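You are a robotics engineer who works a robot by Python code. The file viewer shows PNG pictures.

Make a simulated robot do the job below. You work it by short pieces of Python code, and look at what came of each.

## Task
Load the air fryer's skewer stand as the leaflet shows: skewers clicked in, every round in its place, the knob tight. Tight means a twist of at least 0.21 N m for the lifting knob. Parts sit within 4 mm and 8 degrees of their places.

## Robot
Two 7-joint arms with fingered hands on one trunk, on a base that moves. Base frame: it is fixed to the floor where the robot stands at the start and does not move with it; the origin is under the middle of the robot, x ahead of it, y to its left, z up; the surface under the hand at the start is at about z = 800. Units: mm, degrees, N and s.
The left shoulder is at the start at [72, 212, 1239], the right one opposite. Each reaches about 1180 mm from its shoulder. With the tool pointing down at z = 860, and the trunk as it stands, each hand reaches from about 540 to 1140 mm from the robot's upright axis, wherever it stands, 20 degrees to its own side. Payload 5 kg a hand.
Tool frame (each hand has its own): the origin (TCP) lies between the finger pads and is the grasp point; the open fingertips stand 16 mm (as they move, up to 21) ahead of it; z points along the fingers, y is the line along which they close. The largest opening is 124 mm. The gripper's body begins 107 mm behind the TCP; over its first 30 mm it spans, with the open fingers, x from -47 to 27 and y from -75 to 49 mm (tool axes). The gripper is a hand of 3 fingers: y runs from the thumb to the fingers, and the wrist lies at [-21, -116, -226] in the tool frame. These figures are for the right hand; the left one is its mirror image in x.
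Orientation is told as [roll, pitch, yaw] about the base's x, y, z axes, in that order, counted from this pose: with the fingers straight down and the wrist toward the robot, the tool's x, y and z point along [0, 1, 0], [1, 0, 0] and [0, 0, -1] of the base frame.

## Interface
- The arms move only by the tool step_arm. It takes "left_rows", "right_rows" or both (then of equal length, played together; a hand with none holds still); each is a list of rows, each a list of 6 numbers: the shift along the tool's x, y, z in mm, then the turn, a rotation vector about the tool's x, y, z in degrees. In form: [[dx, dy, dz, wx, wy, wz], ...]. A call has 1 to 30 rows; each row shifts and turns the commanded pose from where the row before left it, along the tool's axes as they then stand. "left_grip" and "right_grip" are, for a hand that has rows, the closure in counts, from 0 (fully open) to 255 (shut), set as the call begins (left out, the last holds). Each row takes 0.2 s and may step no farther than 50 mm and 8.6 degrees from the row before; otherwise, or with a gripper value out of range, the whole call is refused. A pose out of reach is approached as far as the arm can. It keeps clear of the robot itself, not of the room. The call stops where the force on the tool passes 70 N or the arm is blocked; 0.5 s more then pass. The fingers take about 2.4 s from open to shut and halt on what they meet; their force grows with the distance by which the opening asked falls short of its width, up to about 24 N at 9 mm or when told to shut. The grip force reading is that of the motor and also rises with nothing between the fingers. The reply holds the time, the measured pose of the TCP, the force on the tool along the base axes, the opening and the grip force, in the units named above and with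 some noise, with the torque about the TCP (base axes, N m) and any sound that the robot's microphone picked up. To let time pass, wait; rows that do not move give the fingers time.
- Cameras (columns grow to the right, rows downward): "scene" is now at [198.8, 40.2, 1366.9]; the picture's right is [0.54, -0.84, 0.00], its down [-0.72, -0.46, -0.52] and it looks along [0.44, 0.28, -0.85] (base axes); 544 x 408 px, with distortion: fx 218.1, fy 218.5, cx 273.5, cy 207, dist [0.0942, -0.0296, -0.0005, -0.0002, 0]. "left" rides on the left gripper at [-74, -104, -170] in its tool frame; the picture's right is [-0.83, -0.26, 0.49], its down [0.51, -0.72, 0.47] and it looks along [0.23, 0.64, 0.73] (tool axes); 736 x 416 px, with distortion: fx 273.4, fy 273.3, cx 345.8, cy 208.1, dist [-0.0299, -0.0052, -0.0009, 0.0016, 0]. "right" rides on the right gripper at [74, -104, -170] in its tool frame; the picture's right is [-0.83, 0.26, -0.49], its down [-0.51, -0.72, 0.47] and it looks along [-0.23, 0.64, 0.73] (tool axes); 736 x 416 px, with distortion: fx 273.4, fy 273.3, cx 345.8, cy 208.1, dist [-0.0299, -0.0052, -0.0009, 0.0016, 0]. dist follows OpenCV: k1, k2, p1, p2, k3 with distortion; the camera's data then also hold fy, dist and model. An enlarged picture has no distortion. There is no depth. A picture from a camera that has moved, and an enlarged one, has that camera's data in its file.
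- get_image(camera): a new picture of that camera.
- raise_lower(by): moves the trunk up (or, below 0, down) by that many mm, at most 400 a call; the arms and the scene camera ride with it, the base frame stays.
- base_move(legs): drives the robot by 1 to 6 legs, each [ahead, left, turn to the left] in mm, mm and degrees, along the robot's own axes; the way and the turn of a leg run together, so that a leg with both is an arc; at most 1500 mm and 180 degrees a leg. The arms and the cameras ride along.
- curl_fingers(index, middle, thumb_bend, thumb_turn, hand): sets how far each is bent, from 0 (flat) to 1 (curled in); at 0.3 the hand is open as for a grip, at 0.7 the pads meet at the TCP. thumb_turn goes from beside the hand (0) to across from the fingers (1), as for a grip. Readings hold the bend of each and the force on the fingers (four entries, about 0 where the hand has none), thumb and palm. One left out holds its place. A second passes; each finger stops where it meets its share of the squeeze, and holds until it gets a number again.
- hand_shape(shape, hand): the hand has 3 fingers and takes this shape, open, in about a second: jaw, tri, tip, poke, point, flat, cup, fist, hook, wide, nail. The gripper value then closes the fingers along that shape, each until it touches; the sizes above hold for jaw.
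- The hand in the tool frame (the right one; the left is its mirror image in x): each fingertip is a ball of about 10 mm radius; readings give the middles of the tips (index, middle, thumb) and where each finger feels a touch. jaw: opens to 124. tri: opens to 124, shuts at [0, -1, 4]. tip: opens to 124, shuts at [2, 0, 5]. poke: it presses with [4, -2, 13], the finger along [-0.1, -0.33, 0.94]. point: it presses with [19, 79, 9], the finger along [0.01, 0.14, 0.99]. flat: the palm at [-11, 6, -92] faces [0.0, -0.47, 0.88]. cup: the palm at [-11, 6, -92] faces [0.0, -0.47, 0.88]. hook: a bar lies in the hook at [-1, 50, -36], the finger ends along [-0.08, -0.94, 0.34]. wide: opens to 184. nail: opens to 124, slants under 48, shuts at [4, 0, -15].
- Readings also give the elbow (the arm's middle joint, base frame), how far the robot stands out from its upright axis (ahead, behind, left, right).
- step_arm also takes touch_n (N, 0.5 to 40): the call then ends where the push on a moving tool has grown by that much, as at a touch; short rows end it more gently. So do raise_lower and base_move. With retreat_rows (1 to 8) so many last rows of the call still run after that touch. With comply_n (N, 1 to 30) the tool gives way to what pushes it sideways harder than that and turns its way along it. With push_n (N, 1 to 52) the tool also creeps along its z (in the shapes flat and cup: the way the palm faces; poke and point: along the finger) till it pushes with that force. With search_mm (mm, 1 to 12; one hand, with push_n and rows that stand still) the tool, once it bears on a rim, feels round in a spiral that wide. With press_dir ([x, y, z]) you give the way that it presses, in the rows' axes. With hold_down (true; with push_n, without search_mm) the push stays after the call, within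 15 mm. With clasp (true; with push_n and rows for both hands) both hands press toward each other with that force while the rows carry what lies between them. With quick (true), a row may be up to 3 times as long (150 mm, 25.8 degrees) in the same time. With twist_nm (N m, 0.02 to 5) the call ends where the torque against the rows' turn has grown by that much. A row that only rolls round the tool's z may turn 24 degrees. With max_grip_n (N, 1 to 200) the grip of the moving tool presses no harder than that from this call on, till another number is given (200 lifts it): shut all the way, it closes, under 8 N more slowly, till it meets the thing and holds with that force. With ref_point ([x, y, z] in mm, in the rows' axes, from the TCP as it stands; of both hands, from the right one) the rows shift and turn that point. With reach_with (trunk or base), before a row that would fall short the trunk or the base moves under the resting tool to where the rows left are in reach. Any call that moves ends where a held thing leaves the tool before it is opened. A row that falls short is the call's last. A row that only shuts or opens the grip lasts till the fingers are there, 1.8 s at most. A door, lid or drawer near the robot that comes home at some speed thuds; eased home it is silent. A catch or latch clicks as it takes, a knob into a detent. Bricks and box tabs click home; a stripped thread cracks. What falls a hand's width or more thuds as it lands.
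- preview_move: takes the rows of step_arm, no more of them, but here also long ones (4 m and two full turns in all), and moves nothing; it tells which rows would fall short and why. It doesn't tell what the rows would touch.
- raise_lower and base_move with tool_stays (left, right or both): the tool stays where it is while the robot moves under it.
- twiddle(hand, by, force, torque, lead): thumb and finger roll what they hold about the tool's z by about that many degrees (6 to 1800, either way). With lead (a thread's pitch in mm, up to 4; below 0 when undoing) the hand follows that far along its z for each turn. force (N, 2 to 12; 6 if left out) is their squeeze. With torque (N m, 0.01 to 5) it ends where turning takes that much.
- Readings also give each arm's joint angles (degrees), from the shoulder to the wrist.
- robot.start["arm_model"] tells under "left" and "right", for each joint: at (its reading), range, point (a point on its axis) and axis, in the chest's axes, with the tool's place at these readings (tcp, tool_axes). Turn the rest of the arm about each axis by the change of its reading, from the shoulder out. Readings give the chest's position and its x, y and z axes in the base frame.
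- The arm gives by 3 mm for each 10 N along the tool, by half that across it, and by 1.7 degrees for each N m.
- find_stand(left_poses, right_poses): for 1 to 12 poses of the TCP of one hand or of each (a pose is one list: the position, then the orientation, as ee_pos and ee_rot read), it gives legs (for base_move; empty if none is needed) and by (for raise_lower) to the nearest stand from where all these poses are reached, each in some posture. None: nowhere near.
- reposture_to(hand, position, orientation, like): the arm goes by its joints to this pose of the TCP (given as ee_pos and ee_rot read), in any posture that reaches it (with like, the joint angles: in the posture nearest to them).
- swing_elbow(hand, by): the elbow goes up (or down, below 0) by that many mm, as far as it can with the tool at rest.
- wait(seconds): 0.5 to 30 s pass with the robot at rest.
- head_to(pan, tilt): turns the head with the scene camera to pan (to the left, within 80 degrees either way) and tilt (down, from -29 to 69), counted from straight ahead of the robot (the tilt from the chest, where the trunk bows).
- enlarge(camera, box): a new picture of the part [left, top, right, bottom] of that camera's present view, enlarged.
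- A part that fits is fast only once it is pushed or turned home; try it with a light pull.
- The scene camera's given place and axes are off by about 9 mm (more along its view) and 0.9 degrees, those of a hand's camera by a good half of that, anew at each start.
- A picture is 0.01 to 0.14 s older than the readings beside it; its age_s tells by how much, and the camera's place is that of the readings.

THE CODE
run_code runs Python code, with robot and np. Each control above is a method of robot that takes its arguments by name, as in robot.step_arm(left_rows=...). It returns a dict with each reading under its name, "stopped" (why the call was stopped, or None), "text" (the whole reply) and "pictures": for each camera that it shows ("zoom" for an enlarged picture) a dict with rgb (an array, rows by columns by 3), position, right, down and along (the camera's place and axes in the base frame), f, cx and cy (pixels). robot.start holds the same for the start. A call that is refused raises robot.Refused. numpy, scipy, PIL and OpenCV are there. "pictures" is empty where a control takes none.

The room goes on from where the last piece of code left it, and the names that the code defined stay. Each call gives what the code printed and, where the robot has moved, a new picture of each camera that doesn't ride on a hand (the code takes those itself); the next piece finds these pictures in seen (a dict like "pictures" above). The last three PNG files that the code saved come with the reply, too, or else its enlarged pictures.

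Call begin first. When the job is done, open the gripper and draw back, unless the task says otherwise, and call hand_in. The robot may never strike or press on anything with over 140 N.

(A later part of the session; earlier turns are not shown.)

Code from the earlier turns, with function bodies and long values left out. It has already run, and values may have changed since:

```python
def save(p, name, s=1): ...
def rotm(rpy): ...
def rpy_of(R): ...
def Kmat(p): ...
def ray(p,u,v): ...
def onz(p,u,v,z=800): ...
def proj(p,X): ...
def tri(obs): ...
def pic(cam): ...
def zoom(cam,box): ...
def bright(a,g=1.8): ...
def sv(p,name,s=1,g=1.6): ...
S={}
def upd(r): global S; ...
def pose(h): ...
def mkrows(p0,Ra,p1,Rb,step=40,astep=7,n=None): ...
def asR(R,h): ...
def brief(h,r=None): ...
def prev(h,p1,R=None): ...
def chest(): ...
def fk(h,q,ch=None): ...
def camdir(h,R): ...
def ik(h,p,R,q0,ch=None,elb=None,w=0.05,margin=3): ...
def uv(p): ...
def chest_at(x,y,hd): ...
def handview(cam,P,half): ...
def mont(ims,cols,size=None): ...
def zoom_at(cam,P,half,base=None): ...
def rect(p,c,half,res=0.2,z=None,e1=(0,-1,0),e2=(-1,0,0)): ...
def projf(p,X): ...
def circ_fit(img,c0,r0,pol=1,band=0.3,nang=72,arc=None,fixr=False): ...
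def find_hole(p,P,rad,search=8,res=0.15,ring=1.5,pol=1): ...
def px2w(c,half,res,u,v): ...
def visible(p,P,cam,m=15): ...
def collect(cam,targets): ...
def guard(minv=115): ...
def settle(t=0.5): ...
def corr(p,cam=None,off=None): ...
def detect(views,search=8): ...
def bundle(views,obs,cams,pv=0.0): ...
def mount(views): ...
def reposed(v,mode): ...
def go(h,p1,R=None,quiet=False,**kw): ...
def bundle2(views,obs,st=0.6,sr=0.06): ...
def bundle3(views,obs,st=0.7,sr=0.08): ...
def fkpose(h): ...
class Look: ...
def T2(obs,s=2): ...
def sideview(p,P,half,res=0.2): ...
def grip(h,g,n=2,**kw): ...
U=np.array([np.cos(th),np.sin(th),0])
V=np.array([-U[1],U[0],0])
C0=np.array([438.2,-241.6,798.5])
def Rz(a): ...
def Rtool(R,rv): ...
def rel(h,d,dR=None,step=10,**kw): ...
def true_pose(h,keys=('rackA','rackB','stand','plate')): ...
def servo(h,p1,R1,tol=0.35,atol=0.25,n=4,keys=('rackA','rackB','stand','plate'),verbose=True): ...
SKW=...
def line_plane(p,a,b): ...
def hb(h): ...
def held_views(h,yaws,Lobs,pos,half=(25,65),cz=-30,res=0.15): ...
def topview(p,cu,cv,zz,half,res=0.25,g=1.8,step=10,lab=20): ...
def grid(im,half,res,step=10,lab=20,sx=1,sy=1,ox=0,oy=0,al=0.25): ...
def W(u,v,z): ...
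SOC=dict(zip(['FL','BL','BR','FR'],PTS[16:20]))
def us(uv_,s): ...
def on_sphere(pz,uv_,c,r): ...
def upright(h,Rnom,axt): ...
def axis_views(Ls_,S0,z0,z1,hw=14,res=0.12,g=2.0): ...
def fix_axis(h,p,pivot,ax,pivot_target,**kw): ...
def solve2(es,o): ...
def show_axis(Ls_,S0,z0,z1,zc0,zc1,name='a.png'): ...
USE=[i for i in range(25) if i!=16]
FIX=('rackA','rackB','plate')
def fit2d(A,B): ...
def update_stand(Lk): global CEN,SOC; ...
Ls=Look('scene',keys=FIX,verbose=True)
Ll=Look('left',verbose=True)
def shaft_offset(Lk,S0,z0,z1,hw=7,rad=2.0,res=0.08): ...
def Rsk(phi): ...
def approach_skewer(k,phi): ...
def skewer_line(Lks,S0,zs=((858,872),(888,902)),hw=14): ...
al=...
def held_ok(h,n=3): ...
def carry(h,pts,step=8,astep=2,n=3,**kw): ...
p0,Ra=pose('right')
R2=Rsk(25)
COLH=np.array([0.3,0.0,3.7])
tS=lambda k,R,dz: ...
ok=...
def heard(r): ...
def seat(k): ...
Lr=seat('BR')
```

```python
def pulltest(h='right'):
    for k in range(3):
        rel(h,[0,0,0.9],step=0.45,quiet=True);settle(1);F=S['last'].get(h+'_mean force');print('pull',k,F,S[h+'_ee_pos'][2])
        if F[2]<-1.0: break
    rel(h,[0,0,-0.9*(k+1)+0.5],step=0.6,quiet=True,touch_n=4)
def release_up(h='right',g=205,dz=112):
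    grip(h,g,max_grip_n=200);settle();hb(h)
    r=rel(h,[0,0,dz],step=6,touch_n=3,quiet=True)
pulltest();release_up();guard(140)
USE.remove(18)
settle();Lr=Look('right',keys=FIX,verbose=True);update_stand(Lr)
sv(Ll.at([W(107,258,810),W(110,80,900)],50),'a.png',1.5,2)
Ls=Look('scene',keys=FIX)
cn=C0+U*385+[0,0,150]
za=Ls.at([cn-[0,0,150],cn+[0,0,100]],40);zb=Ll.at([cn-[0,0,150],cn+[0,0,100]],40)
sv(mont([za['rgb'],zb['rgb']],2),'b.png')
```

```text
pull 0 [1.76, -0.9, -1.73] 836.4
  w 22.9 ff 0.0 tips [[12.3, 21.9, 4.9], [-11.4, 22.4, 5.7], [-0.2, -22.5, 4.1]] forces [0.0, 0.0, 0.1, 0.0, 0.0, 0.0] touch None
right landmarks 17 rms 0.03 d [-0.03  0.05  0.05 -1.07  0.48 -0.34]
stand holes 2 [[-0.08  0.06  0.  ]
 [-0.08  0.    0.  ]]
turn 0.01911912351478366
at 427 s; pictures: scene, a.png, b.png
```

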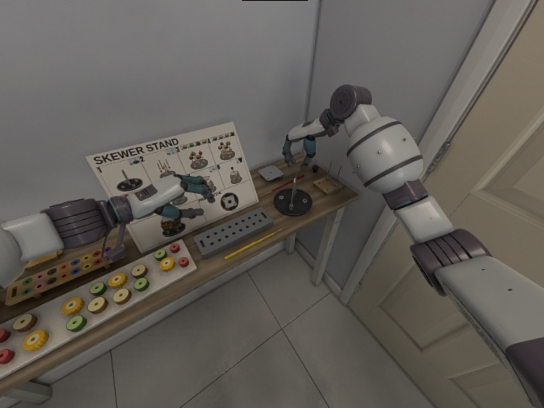

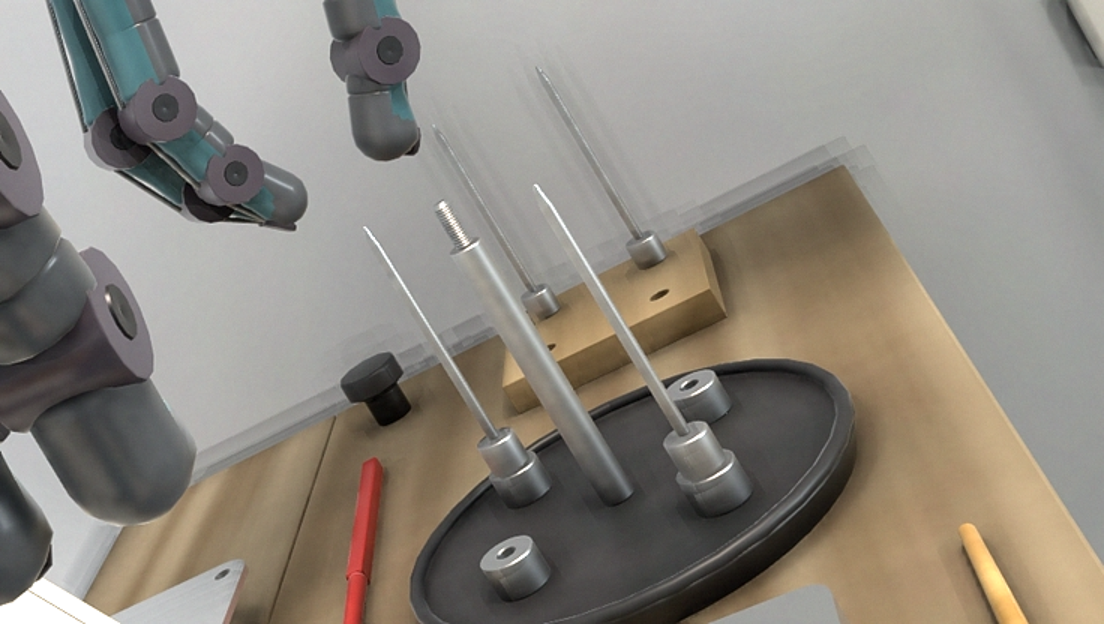

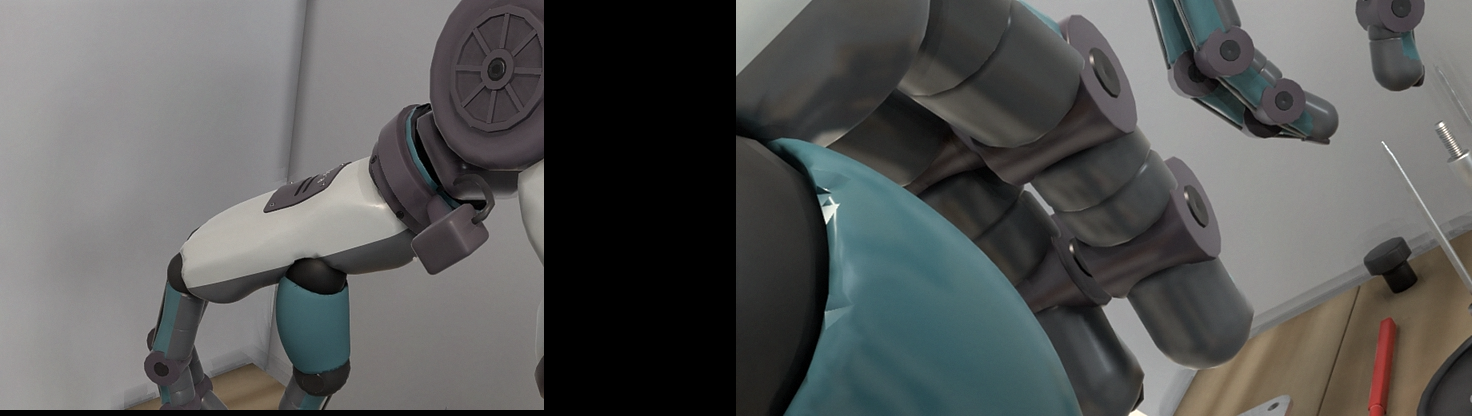

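```python
COL=np.array([0.0,2.2,5.0])
def grab_skewer(k,phi):
    approach_skewer(k,phi)
    grip('right',226);settle();hb('right')
    r=rel('right',[0,0,-8],step=0.6,touch_n=2.5,quiet=True);hb('right')
    r=upd(robot.step_arm(right_rows=[[0]*6]*3,push_n=5));hb('right')
    r=upd(robot.step_arm(right_rows=[[0]*6]*7,push_n=4,right_grip=255,max_grip_n=6));brief('right');hb('right')
    p,R_,Lk=true_pose('right');print(p,R_.T@(np.r_[SKW[k],825.3]-p))
    ims,es=axis_views([Ll,Ls],np.r_[SKW[k],0],805,930,hw=25,res=0.14)
    rel('right',[0,0,4],step=0.4,touch_n=8,quiet=True);settle(1);hb('right')
    rel('right',[0,0,3],step=0.6,touch_n=8,quiet=True);settle(3);hb('right')
    p,R_,Lk=true_pose('right');print(p,R_.T@(np.r_[SKW[k],p[2]-3.7]-p))
    ims2,es=axis_views([Ll,Ls],np.r_[SKW[k],0],805,930,hw=25,res=0.14)
    sv(mont(ims+ims2,4),'a.png',g=1)
go('right',[555,-100,965],Rsk(-25),step=20,astep=5);guard(140)
grab_skewer('BR',-25)
```

```text
right t 429.6 pos [555.4, -102.0, 963.3] rot [0.5, -2.5, -16.7] F [-0.5, -0.2, -0.9] T [0.04, -0.01, 0.0] w 22.9 ff 0.0 elb [42.2, -95.9, 964.1] stop None ["right joints allow a turn about the tool's z of: [70.0, -130.0]"]
  servo err [  0.5   -2.09 -10.95] [ 0.11 -0.22 -0.09] n 6
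  servo err [ 1.22 -0.31 -0.05] [ 0.15 -0.03  0.21] n 6
  servo err [ 0.66 -0.55  0.24] [ 0.22 -0.    0.2 ] n 6
  servo err [-0.3  -0.39  0.29] [-0.25  0.24  0.21] n 6
  servo err [-0.99  0.42 -1.88] [-0.24  0.21  0.2 ] n 6
  servo err [ 0.03  0.14 -0.73] [ 0.19  0.01 -0.29] n 6
  servo err [0.07 0.17 0.16] [0.22 0.02 0.21] n 6
  w 23.2 ff 0.0 tips [[12.3, 19.7, 5.2], [-12.2, 19.7, 5.1], [-0.6, -21.9, 3.4]] forces [0.0, 0.0, 0.0, 0.0, 0.0, 0.1] touch None
right t 444.9 pos [560.4, -167.8, 834.3] rot [-0.2, -2.5, -16.8] F [0.0, -0.4, 0.3] T [-0.03, 0.02, -0.01] w 23.2 ff 0.0 elb [8.9, -90.3, 935.5] stop None 
  w 13.6 ff 0.1 tips [[11.6, 16.6, 4.6], [-11.7, 16.2, 6.4], [0.2, -17.3, 4.1]] forces [0.0, 0.0, 0.0, 0.0, 0.0, 0.1] touch None
right t 449.3 pos [560.8, -168.7, 831.1] rot [-0.2, -2.5, -16.8] F [-0.4, -0.5, 0.3] T [0.0, -0.04, -0.01] w 13.7 ff 0.1 elb [10.3, -91.0, 934.1] stop stopped in row 10 (right hand): the force on the tool changed by as much as was asked; the commanded pose now lies on the row's line, as far along as the tool got ["right joints allow a turn about the tool's z of: [130.0, -90.0]", "stopped in row 10 (right hand): the force on the tool changed by as much as was asked; the commanded pose now lies on the row's line, as far along as the tool got"]
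  w 13.7 ff 0.1 tips [[11.6, 16.6, 4.6], [-11.7, 16.2, 6.4], [0.2, -17.3, 4.1]] forces [0.1, 0.0, 0.1, 0.1, 0.3, 0.0] touch None
  w 13.9 ff 0.1 tips [[11.6, 16.6, 4.6], [-11.7, 16.2, 6.4], [0.2, -17.3, 4.1]] forces [0.0, 0.1, 0.0, 0.0, 5.1, 0.0] touch [None, None, [5.5, -21.9, 15.6]]
right t 452.1 pos [559.0, -167.5, 832.2] rot [-0.1, -2.5, -16.8] F [-1.6, 0.3, 4.0] T [0.07, 0.04, -0.01] w 1.0 ff 6.1 elb [10.5, -91.6, 932.2] stop None ["right joints allow a turn about the tool's z of: [130.0, -90.0]"]
  w 1.0 ff 6.1 tips [[12.9, 8.7, 4.6], [-12.3, 8.8, 5.2], [-0.2, -13.2, 3.7]] forces [3.7, 3.5, 0.1, 0.0, 8.9, 0.0] touch [[7.2, 4.3, 6.3], [-5.9, 4.4, 6.1], [1.6, -9.2, 8.9]]
[ 558.68 -167.41  831.34] [0.05 2.57 6.16]
e1 [[-0.95 -0.32  0.  ]
 [-0.67 -0.74  0.  ]]
  w 1.0 ff 6.1 tips [[12.9, 8.7, 4.6], [-12.3, 8.8, 5.2], [-0.2, -13.2, 3.7]] forces [3.8, 2.6, 0.0, 0.0, 6.0, 0.1] touch [[7.0, 4.7, 5.8], [-5.6, 5.2, 6.5], [-0.2, -4.8, 5.3]]
  w 0.9 ff 4.0 tips [[12.9, 8.7, 4.6], [-11.8, 9.2, 3.5], [-0.2, -13.2, 3.7]] forces [5.2, 3.4, 0.0, 0.0, 4.0, 0.0] touch [[7.3, 5.0, 5.3], [-4.7, 5.9, 7.5], [0.9, -4.2, 5.8]]
[ 558.63 -167.34  835.63] [-0.    2.74  3.83]
e1 [[-0.95 -0.32  0.  ]
 [-0.67 -0.74  0.  ]]
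at 460 s; pictures: scene, a.png
```

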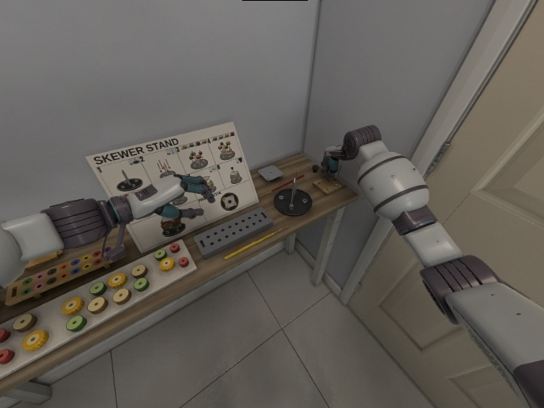

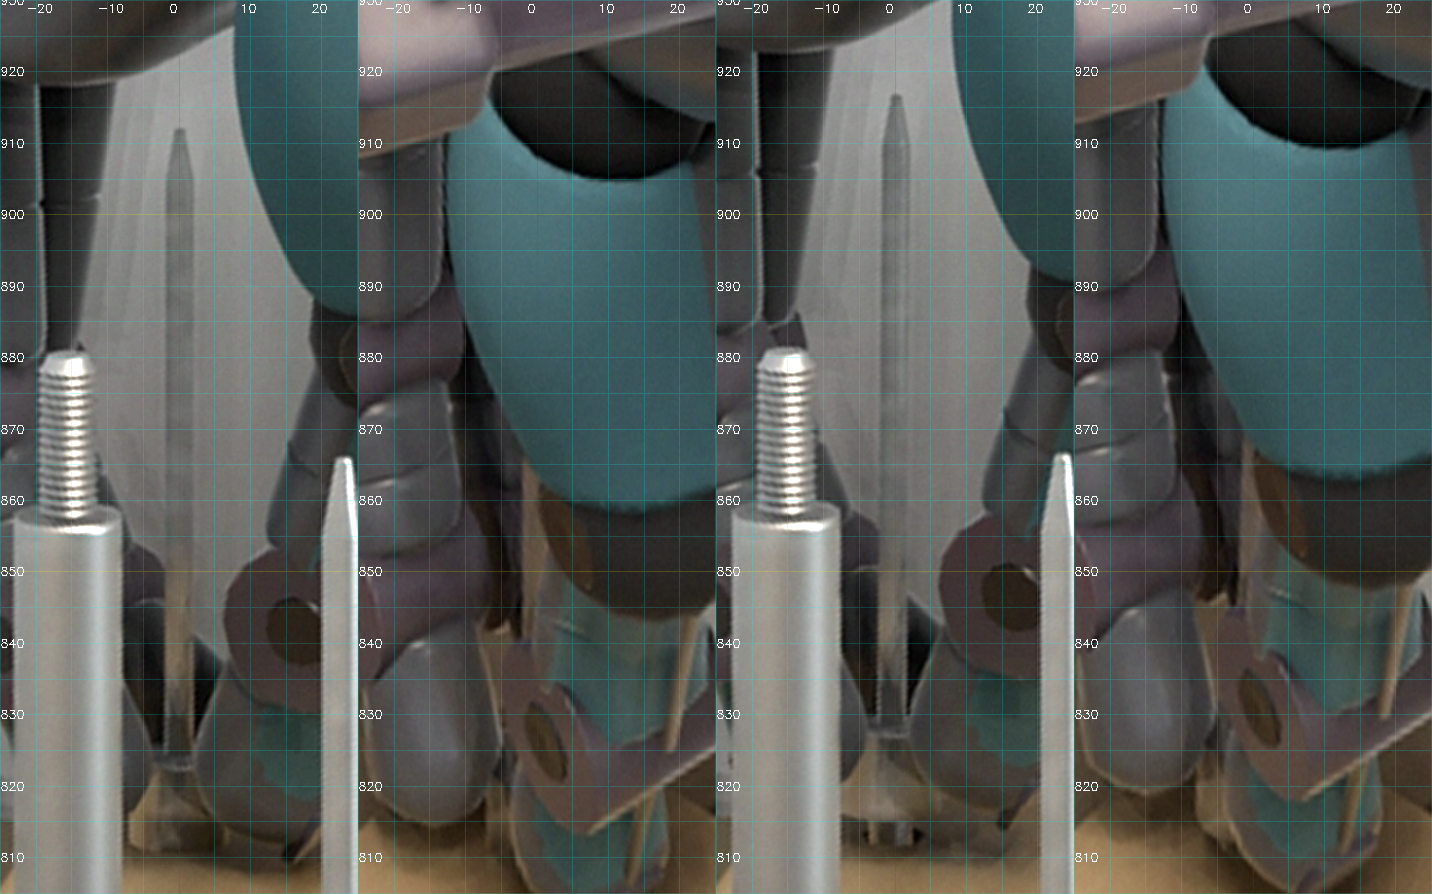

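```python
r=rel('right',[0,0,-7],step=0.7,touch_n=2.5,quiet=True)
grip('right',222);settle();hb('right')
rel('right',[0,0,4],step=1,quiet=True)
def Rsk0(phi,t=0.0): return Rtool(rotm([0,0,8.25+phi]),[t,0,0])
COL=np.array([0.0,0.5,5.0])
def regrab(k,phi,t=0.0):
    R=Rsk0(phi,t);off=R@COL
    servo('right',np.r_[SKW[k]-off[:2],834.5],R,n=3,tol=0.5,atol=0.4)
    r=rel('right',[0,0,-8],step=0.6,touch_n=2.5,quiet=True);hb('right')
    r=upd(robot.step_arm(right_rows=[[0]*6]*5,push_n=7));hb('right')
    p,R_,Lk=true_pose('right');print(p,R_.T@(np.r_[SKW[k],825.3]-p))
    r=upd(robot.step_arm(right_rows=[[0]*6]*7,right_grip=255,max_grip_n=6));brief('right');hb('right')
    p,R_,Lk=true_pose('right');print(p,R_.T@(np.r_[SKW[k],825.3]-p))
regrab('BR',-25)
ims,es=axis_views([Ll,Ls],np.r_[SKW['BR'],0],805,930,hw=25,res=0.14);sv(mont(ims,2),'a.png',g=1)
```

```text
right t 462.3 pos [558.0, -168.5, 832.0] rot [-0.2, -2.5, -16.8] F [0.9, -1.0, 1.8] T [0.03, -0.01, 0.01] w 1.0 ff 5.4 elb [10.7, -93.0, 935.1] stop stopped in row 10 (right hand): the force on the tool changed by as much as was asked; the commanded pose now lies on the row's line, as far along as the tool got ["right joints allow a turn about the tool's z of: [130.0, -90.0]", "stopped in row 10 (right hand): the force on the tool changed by as much as was asked; the commanded pose now lies on the row's line, as far along as the tool got"]
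  w 16.7 ff 0.1 tips [[12.7, 18.2, 4.9], [-11.3, 18.2, 5.8], [0.8, -18.3, 2.6]] forces [0.0, 0.0, 0.1, 0.0, 2.7, 0.0] touch [None, None, [5.1, -22.7, 15.9]]
  servo err [ 1.8  -0.09  0.01] [0.95 2.4  0.2 ] n 6
  servo err [ 0.1  -0.12  0.57] [-0.15  0.12 -0.3 ] n 6
  servo err [ 0.06 -0.13  0.05] [-0.35 -0.29  0.21] n 6
right t 471.7 pos [561.4, -168.6, 831.1] rot [0.3, 0.4, -16.9] F [0.1, 0.1, -0.2] T [0.0, 0.04, -0.02] w 14.3 ff 0.0 elb [22.5, -93.1, 939.3] stop stopped in row 10 (right hand): the force on the tool changed by as much as was asked; the commanded pose now lies on the row's line, as far along as the tool got ["right joints allow a turn about the tool's z of: [120.0, -80.0]", "stopped in row 10 (right hand): the force on the tool changed by as much as was asked; the commanded pose now lies on the row's line, as far along as the tool got"]
  w 14.3 ff 0.0 tips [[12.7, 18.2, 4.9], [-11.3, 18.2, 5.8], [0.2, -18.9, 4.3]] forces [0.0, 0.1, 0.1, 0.0, 0.1, 0.1] touch None
  w 14.8 ff 0.0 tips [[12.7, 18.2, 4.9], [-11.3, 18.2, 5.8], [0.2, -18.9, 4.3]] forces [0.0, 0.2, 0.0, 0.1, 6.4, 0.0] touch [None, [-15.2, 15.0, 15.8], [4.1, -23.8, 16.7]]
[ 560.86 -167.1   830.4 ] [-0.92  0.87  5.09]
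right t 474.4 pos [560.0, -166.3, 829.6] rot [0.4, 0.4, -16.8] F [-0.8, 1.0, 5.9] T [0.04, 0.04, 0.0] w 1.6 ff 6.1 elb [26.1, -86.8, 941.5] stop None ["right joints allow a turn about the tool's z of: [120.0, -80.0]"]
  w 1.6 ff 6.1 tips [[11.2, 10.2, 4.9], [-13.0, 9.1, 4.2], [0.4, -14.4, 4.6]] forces [4.6, 2.4, 0.0, 0.0, 9.3, 0.0] touch [[6.0, 6.8, 7.6], [-5.9, 5.2, 5.3], [2.2, -10.0, 8.9]]
[ 560.69 -166.97  830.45] [-1.    1.07  5.13]
e1 [[-0.95 -0.32  0.  ]
 [-0.67 -0.74  0.  ]]
at 474 s; pictures: scene, a.png
```

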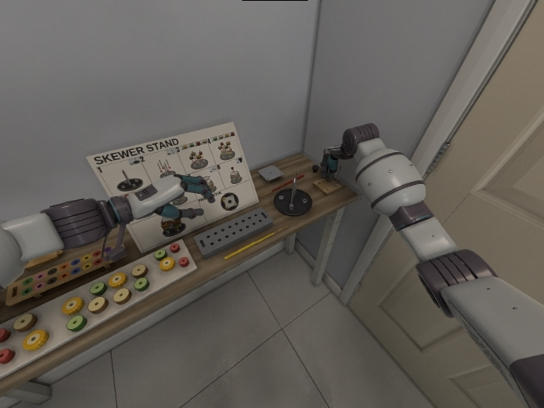

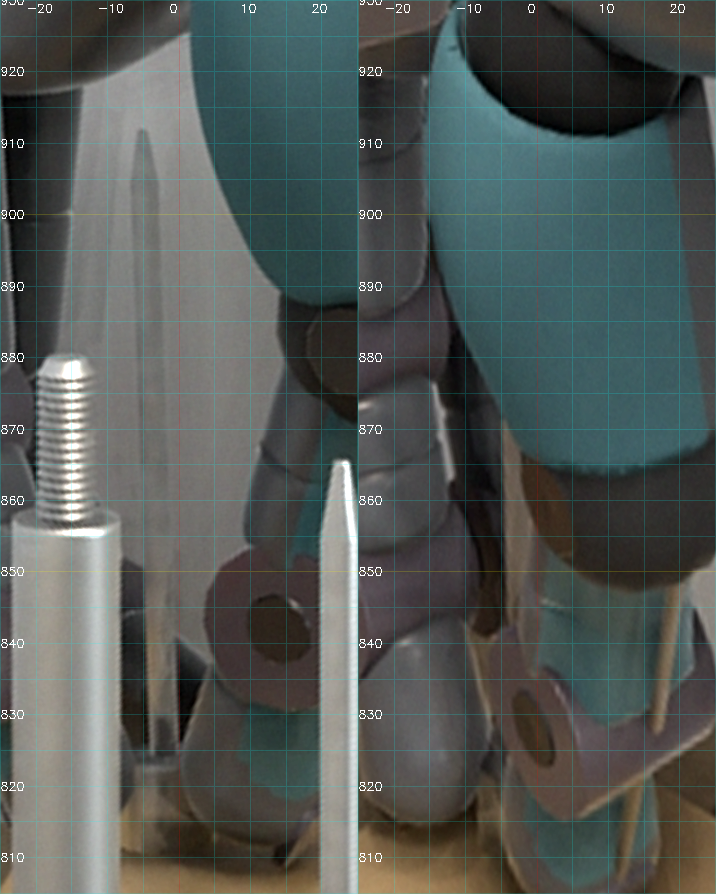

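```python
def deepen(k,shift):
    rel('right',[0,0,5],step=0.7,quiet=True);hb('right')
    rel('right',[0,0,8.5],step=1.5,quiet=True);hb('right')
    if not held_ok('right'): return
    rel('right',shift,step=2,quiet=True)
    r=rel('right',[0,0,-5],step=0.6,touch_n=2,quiet=True);hb('right')
    p,R_,Lk=true_pose('right');print('on block',p,'collar top at z_tool',p[2]-825.3-9.5)
    r=rel('right',[0,0,-5],step=0.5,touch_n=14,max_grip_n=2.5);hb('right')
    p,R_,Lk=true_pose('right');print('pushed',p,'collar top at z_tool',p[2]-825.3-9.5)
    return p
Ll=Look('left')
p=deepen('BR',V*9)
ims,es=axis_views([Ll,Ls],np.r_[SKW['BR'],0]+V*9,805,935,hw=25,res=0.14);sv(mont(ims,2),'a.png',g=1)
```

```text
w 1.4 ff 5.9 tips [[11.2, 10.2, 4.9], [-13.0, 9.1, 4.2], [-0.9, -13.4, 3.0]] forces [3.6, 2.5, 0.0, 0.0, 5.7, 0.0] touch [[6.3, 6.2, 5.1], [-6.2, 5.3, 4.9], [0.1, -4.7, 3.9]]
  w 1.3 ff 6.0 tips [[11.2, 10.2, 4.9], [-13.0, 9.1, 4.2], [-0.6, -13.3, 3.2]] forces [3.9, 2.6, 0.0, 0.0, 5.5, 0.0] touch [[6.2, 6.4, 4.6], [-5.8, 6.4, 4.8], [0.2, -4.3, 4.2]]
right t 480.7 pos [559.5, -160.9, 841.2] rot [-0.4, -0.3, -17.0] F [1.7, -4.2, 0.4] T [-0.13, -0.01, 0.01] w 1.8 ff 5.2 elb [20.3, -91.9, 940.0] stop stopped in row 5 (right hand): the force on the tool changed by as much as was asked; the commanded pose now lies on the row's line, as far along as the tool got ["right joints allow a turn about the tool's z of: [130.0, -90.0]", "stopped in row 5 (right hand): the force on the tool changed by as much as was asked; the commanded pose now lies on the row's line, as far along as the tool got"]
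  w 1.8 ff 5.2 tips [[13.5, 10.7, 6.0], [-13.6, 10.2, 4.1], [-0.6, -11.9, 3.6]] forces [4.4, 8.2, 0.0, 0.0, 4.9, 0.0] touch [[6.1, 6.9, 6.4], [-6.7, 6.0, 13.3], [0.1, -3.5, 5.3]]
on block [ 559.58 -161.33  840.48] collar top at z_tool 5.6823341499356275
right t 482.8 pos [560.7, -161.3, 841.2] rot [-0.2, -0.1, -17.1] F [0.8, -6.5, 7.2] T [-0.17, -0.01, 0.03] w 3.7 ff 2.5 elb [22.0, -90.7, 941.4] stop None ["right joints allow a turn about the tool's z of: [120.0, -90.0]"]
  w 3.7 ff 2.5 tips [[11.6, 11.5, 5.2], [-13.6, 10.2, 4.1], [-0.9, -13.7, 2.4]] forces [6.3, 13.1, 0.1, 0.0, 2.9, 0.0] touch [[7.2, 7.2, 7.3], [-6.4, 5.9, 13.6], [0.6, -3.6, 5.1]]
pushed [ 560.55 -161.24  840.12] collar top at z_tool 5.32156389055956
e1 [[-0.95 -0.32  0.  ]
 [-0.67 -0.74  0.  ]]
at 483 s; pictures: scene, a.png
```

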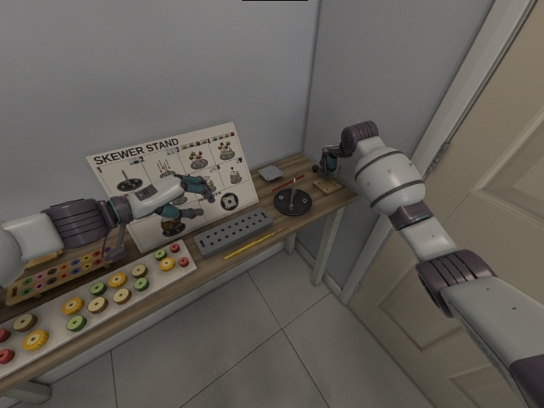

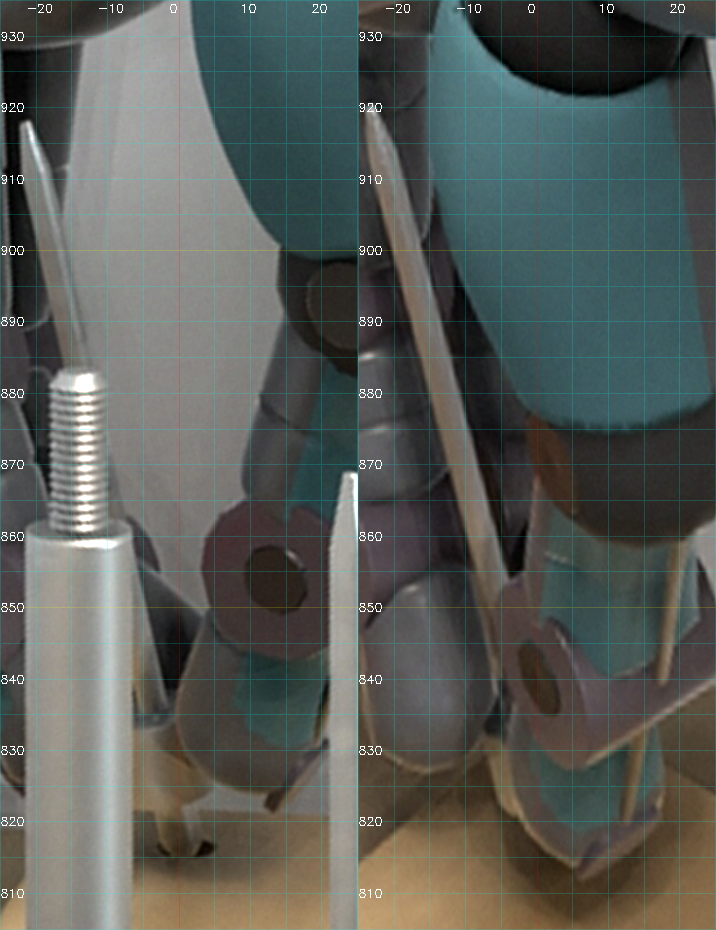

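```python
rel('right',-V*4+[0,0,2.2],step=0.6,max_grip_n=4);hb('right')
p,R_,Lk=true_pose('right');print(p)
ims,es=axis_views([Ll,Ls],np.r_[SKW['BR'],0],805,935,hw=25,res=0.14)
rel('right',-V*3+[0,0,0.3],step=0.6);hb('right')
p,R_,Lk=true_pose('right');print(p)
ims2,es=axis_views([Ll,Ls],np.r_[SKW['BR'],0],805,935,hw=25,res=0.14)
sv(mont(ims+ims2,4),'a.png',g=1);sv(Lk.at(p,45),'b.png',1.5,1.8)
```

```text
right t 484.7 pos [561.3, -164.6, 836.9] rot [0.2, 0.1, -17.0] F [0.8, -0.7, -0.5] T [-0.02, -0.03, -0.02] w 1.8 ff 4.4 elb [23.1, -92.1, 941.5] stop None ["right joints allow a turn about the tool's z of: [120.0, -90.0]"]
  w 1.8 ff 4.4 tips [[11.6, 11.5, 5.2], [-13.0, 9.8, 5.7], [-0.3, -11.9, 2.9]] forces [4.9, 4.2, 0.0, 0.0, 3.4, 0.0] touch [[6.5, 7.5, 6.8], [-6.1, 6.0, 10.8], [0.9, -2.8, 5.0]]
[ 560.01 -163.6   837.33]
e1 [[-0.95 -0.32  0.  ]
 [-0.67 -0.74  0.  ]]
right t 486.3 pos [560.7, -167.0, 836.3] rot [0.2, 0.1, -17.0] F [0.0, -0.3, 0.3] T [0.01, 0.0, 0.01] w 1.7 ff 4.1 elb [22.5, -92.5, 941.8] stop None ["right joints allow a turn about the tool's z of: [120.0, -90.0]"]
  w 1.7 ff 4.1 tips [[11.6, 11.5, 5.2], [-13.0, 9.8, 5.7], [-0.3, -11.9, 2.9]] forces [4.2, 3.3, 0.0, 0.0, 3.6, 0.0] touch [[6.0, 6.6, 6.5], [-6.6, 5.7, 10.4], [1.1, -2.9, 4.3]]
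[ 560.17 -166.14  837.71]
e1 [[-0.95 -0.32  0.  ]
 [-0.67 -0.74  0.  ]]
at 486 s; pictures: scene, a.png, b.png
```

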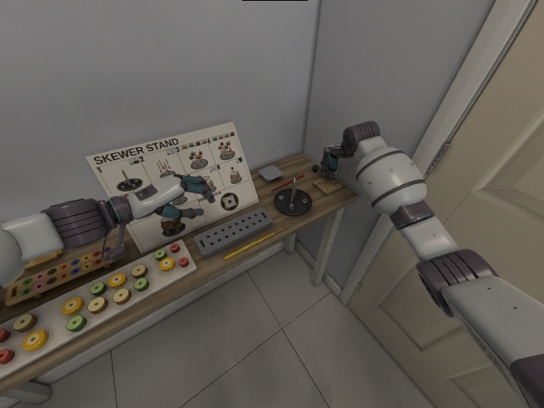

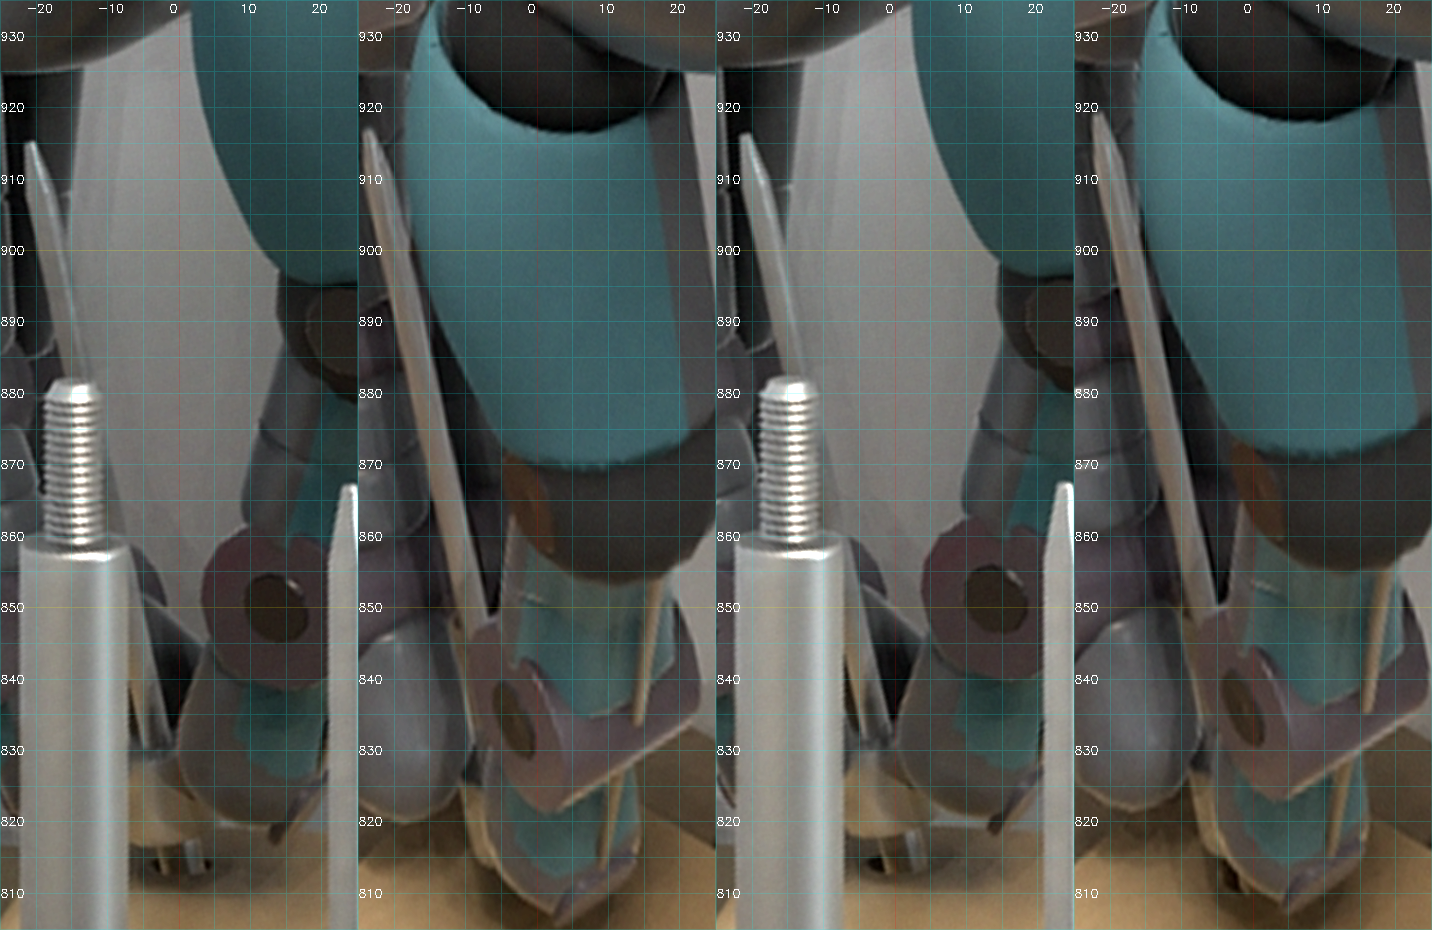

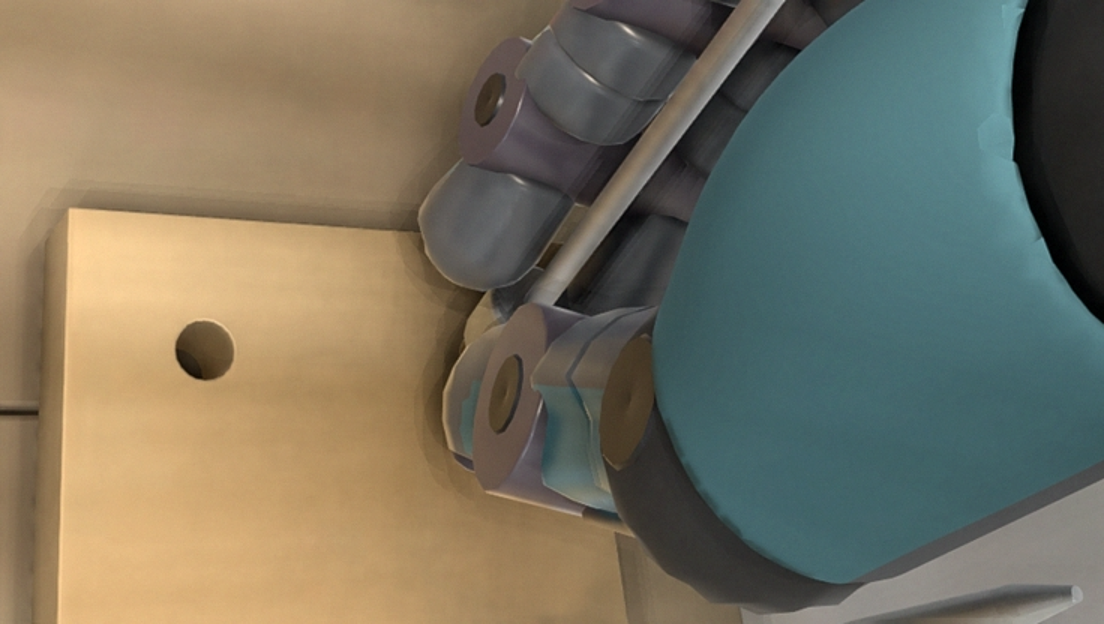

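```python
rel('right',[-2.6,-1.6,-1],step=0.5,max_grip_n=3);hb('right')
r=rel('right',[0,0,-8],step=0.5,touch_n=3,quiet=True);hb('right')
ims,es=axis_views([Ll,Ls],np.r_[SKW['BR'],0],805,935,hw=25,res=0.14)
p,R_,Lk=true_pose('right');print(p)
if p[2]<833.5:
    grip('right',215,max_grip_n=200);settle();hb('right')
ims2,es=axis_views([Ll,Ls],np.r_[SKW['BR'],0],805,935,hw=25,res=0.14)
sv(mont(ims+ims2,4),'a.png',g=1)
```

```text
right t 488.0 pos [558.0, -169.9, 837.2] rot [0.3, 0.1, -17.0] F [0.4, 0.6, -0.7] T [0.06, 0.03, -0.02] w 2.6 ff 3.8 elb [20.9, -91.4, 941.2] stop None ["right joints allow a turn about the tool's z of: [120.0, -90.0]"]
  w 2.6 ff 3.8 tips [[11.9, 8.0, 4.8], [-13.3, 8.6, 4.0], [-0.3, -10.1, 3.7]] forces [0.4, 0.1, 0.1, 0.0, 0.4, 0.1] touch [[5.9, 4.5, 11.2], None, None]
right t 490.0 pos [558.5, -169.3, 836.6] rot [0.3, 0.1, -17.0] F [0.6, -0.8, 1.4] T [-0.02, -0.04, 0.0] w 2.7 ff 2.9 elb [19.7, -91.9, 941.5] stop stopped in row 8 (right hand): the force on the tool changed by as much as was asked; the commanded pose now lies on the row's line, as far along as the tool got ["right joints allow a turn about the tool's z of: [120.0, -90.0]", "stopped in row 8 (right hand): the force on the tool changed by as much as was asked; the commanded pose now lies on the row's line, as far along as the tool got"]
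  w 2.7 ff 2.9 tips [[11.9, 8.0, 4.8], [-13.3, 8.6, 4.0], [-0.3, -10.1, 3.7]] forces [0.9, 0.4, 0.1, 0.0, 0.7, 0.1] touch [[6.3, 5.0, 11.4], [-7.1, 3.7, 13.8], [-0.3, -2.8, 9.7]]
e1 [[-0.95 -0.32  0.  ]
 [-0.67 -0.74  0.  ]]
[ 557.11 -167.86  836.36]
e1 [[-0.95 -0.32  0.  ]
 [-0.67 -0.74  0.  ]]
at 490 s; pictures: scene, a.png
```

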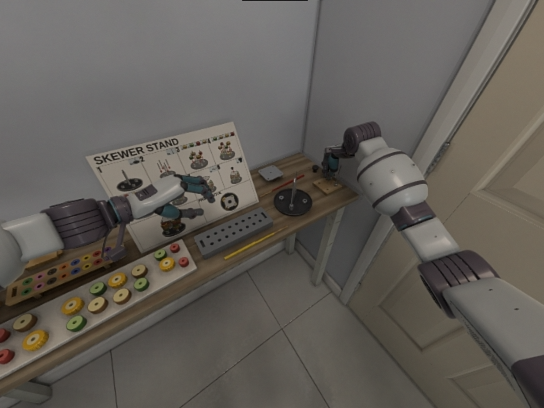

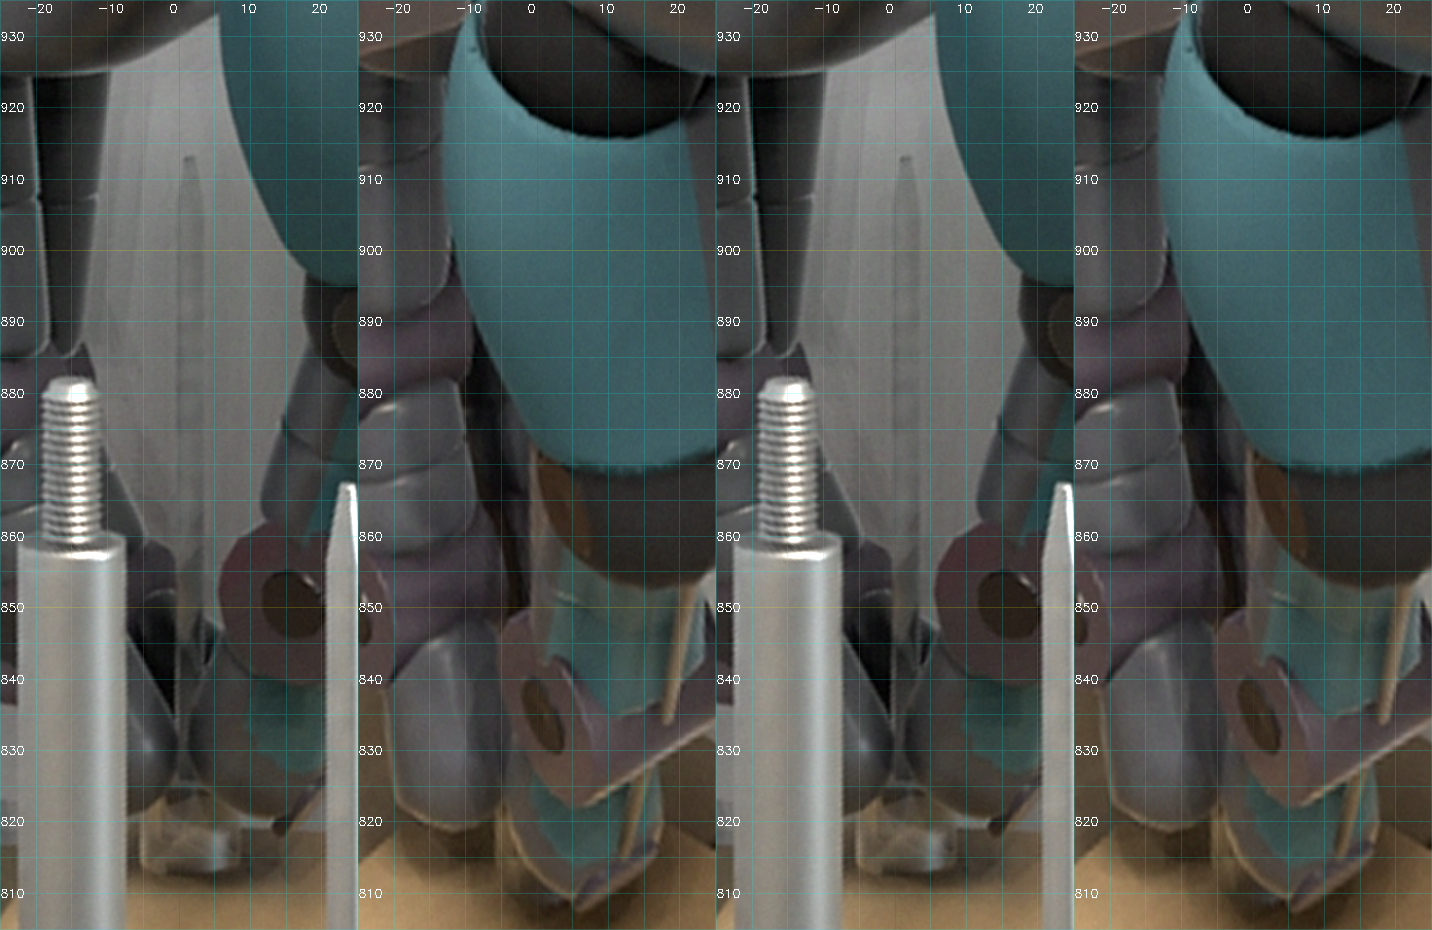

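```python
grip('right',205,max_grip_n=200);settle()
rel('right',[3,0,0],step=2,quiet=True)
r=rel('right',[0,0,115],step=6,touch_n=3,quiet=True)
upd(robot.hand_shape(shape='nail',hand='right'));grip('right',222);settle();hb('right')
Lr=Look('right',verbose=True);Ll=Look('left',verbose=True);Ls=Look('scene',keys=FIX,verbose=True)
al=[]
for k in ('BR','FR'):
    ims,es=axis_views([Ll,Lr,Ls],np.r_[SKW[k],0],808,920,hw=12,res=0.13);al+=ims
sv(mont(al,6),'a.png',g=1)
```

```text
w 16.1 ff 0.0 tips [[5.6, 17.9, -15.1], [-12.6, -3.9, -57.3], [2.8, -18.5, -16.0]] forces [0.0, 0.0, 0.0, 0.0, 0.0, 0.0] touch None
right landmarks 6 rms 0.02 d [-0.07  0.03  0.04  0.42  0.21 -1.19]
left landmarks 15 rms 0.03 d [-0.03 -0.01  0.08  0.18 -0.59 -0.78]
scene landmarks 21 rms 0.02 d [-0.03  0.03 -0.02 -0.35 -0.39 -0.2 ]
e1 [[-0.95 -0.32  0.  ]
 [-0.81 -0.59  0.  ]
 [-0.67 -0.74  0.  ]]
e1 [[-0.97 -0.25  0.  ]
 [-0.98 -0.22  0.  ]
 [-0.71 -0.7   0.  ]]
at 502 s; pictures: scene, a.png
```

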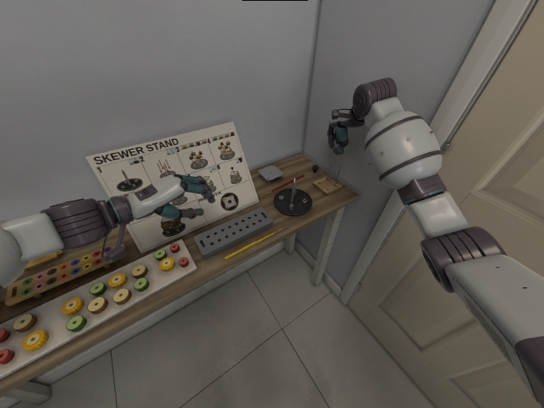

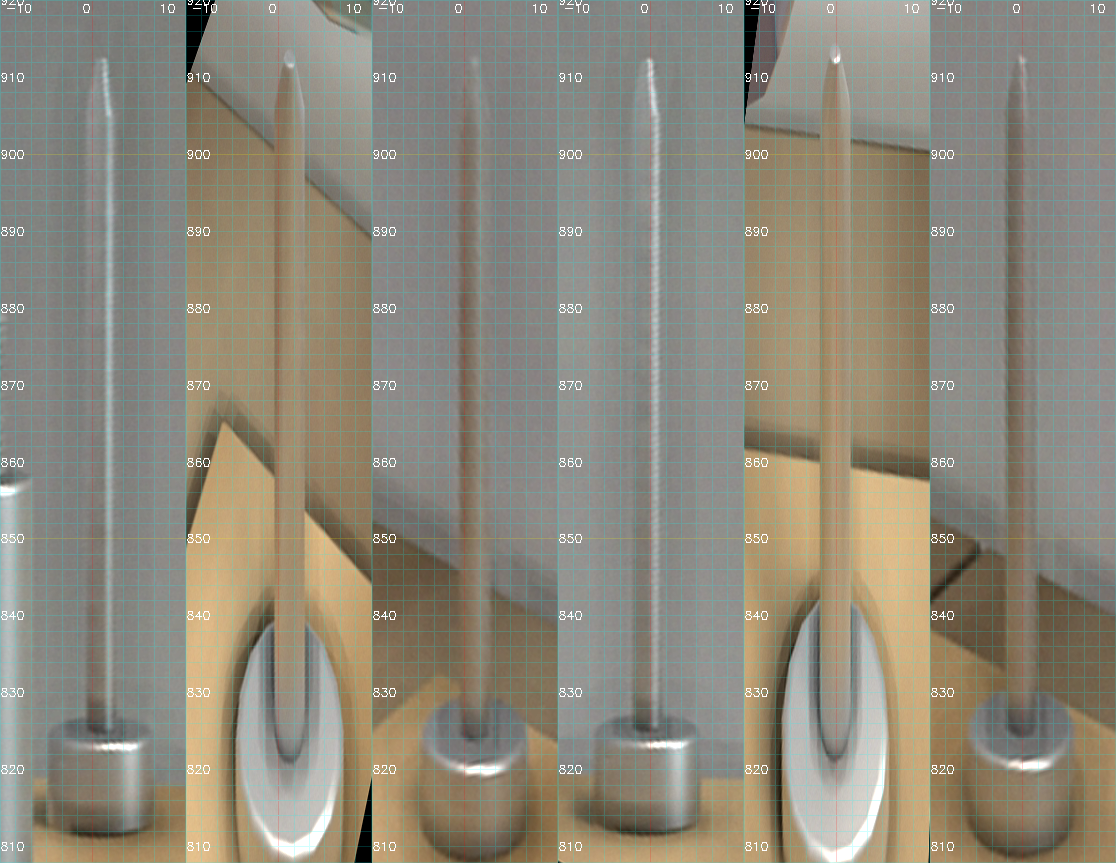

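```python
SKW['BR']=np.array([560.65,-169.4]);SKW['FR']=np.array([511.55,-174.5])
PIN=np.array([4.4,-1.5,-15.7])
def pinch_skewer(k,phi):
    R=Rsk0(phi);off=R@PIN;t=lambda z:np.r_[SKW[k]-off[:2],z]
    go('right',t(935),R,step=10,astep=4,quiet=True);guard(130)
    servo('right',t(925),R,n=1,tol=0.6)
    r=rel('right',[0,0,-43],step=3,touch_n=3,quiet=True);assert not r['stopped']
    Lk=servo('right',t(881),R,n=4,tol=0.4,atol=0.4);hb('right')
    i0=Lk.at(np.r_[SKW[k],897],25)
    grip('right',255,n=6,max_grip_n=7);settle();hb('right');brief('right')
    Lk=Look('right');i1=Lk.at(np.r_[SKW[k],897],25)
    return i0,i1
i0,i1=pinch_skewer('BR',-32)
rel('right',[0,0,5],step=0.8,quiet=True);settle(4);hb('right')
Lr=Look('right');i2=Lr.at(np.r_[SKW['BR'],902],25)
sv(mont([i0['rgb'],i1['rgb'],i2['rgb']],2),'b.png',1,1.8)
Ll=Look('left');ims,es=axis_views([Ll,Ls],np.r_[SKW['BR'],0],805,935,hw=25,res=0.14);sv(mont(ims,2),'a.png',g=1)
```

```text
servo err [ -0.19   0.57 -10.9 ] [-0.08 -0.04  0.09] n 5
  servo err [-0.4  -0.11  0.88] [-0.04 -0.08  0.09] n 5
  servo err [-0.12  0.17  0.2 ] [-0.1  -0.03  0.08] n 5
  w 16.1 ff 0.0 tips [[5.6, 17.9, -15.1], [-12.6, -3.9, -57.3], [2.8, -18.5, -16.0]] forces [0.0, 0.0, 0.1, 0.1, 0.0, 0.0] touch None
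  w 0.5 ff 7.0 tips [[7.4, 9.0, -15.2], [-12.8, -3.4, -71.5], [2.9, -9.6, -16.8]] forces [5.0, 0.0, 0.1, 0.1, 4.8, 0.0] touch [[5.1, 1.6, -14.9], None, [4.1, -1.3, -16.5]]
right t 511.5 pos [561.1, -175.3, 880.9] rot [0.1, 0.1, -23.8] F [0.8, -0.5, 0.0] T [0.0, -0.01, 0.01] w 0.5 ff 7.0 elb [32.0, -92.4, 953.7] stop None 
  w 0.9 ff 7.0 tips [[7.4, 9.0, -15.2], [-12.8, -3.4, -71.5], [2.9, -9.6, -16.8]] forces [5.3, 0.0, 0.1, 0.1, 5.2, 0.0] touch [[6.3, 2.0, -15.5], None, [4.6, -1.9, -17.2]]
e1 [[-0.95 -0.31  0.  ]
 [-0.68 -0.74  0.  ]]
at 517 s; pictures: scene, b.png, a.png
```

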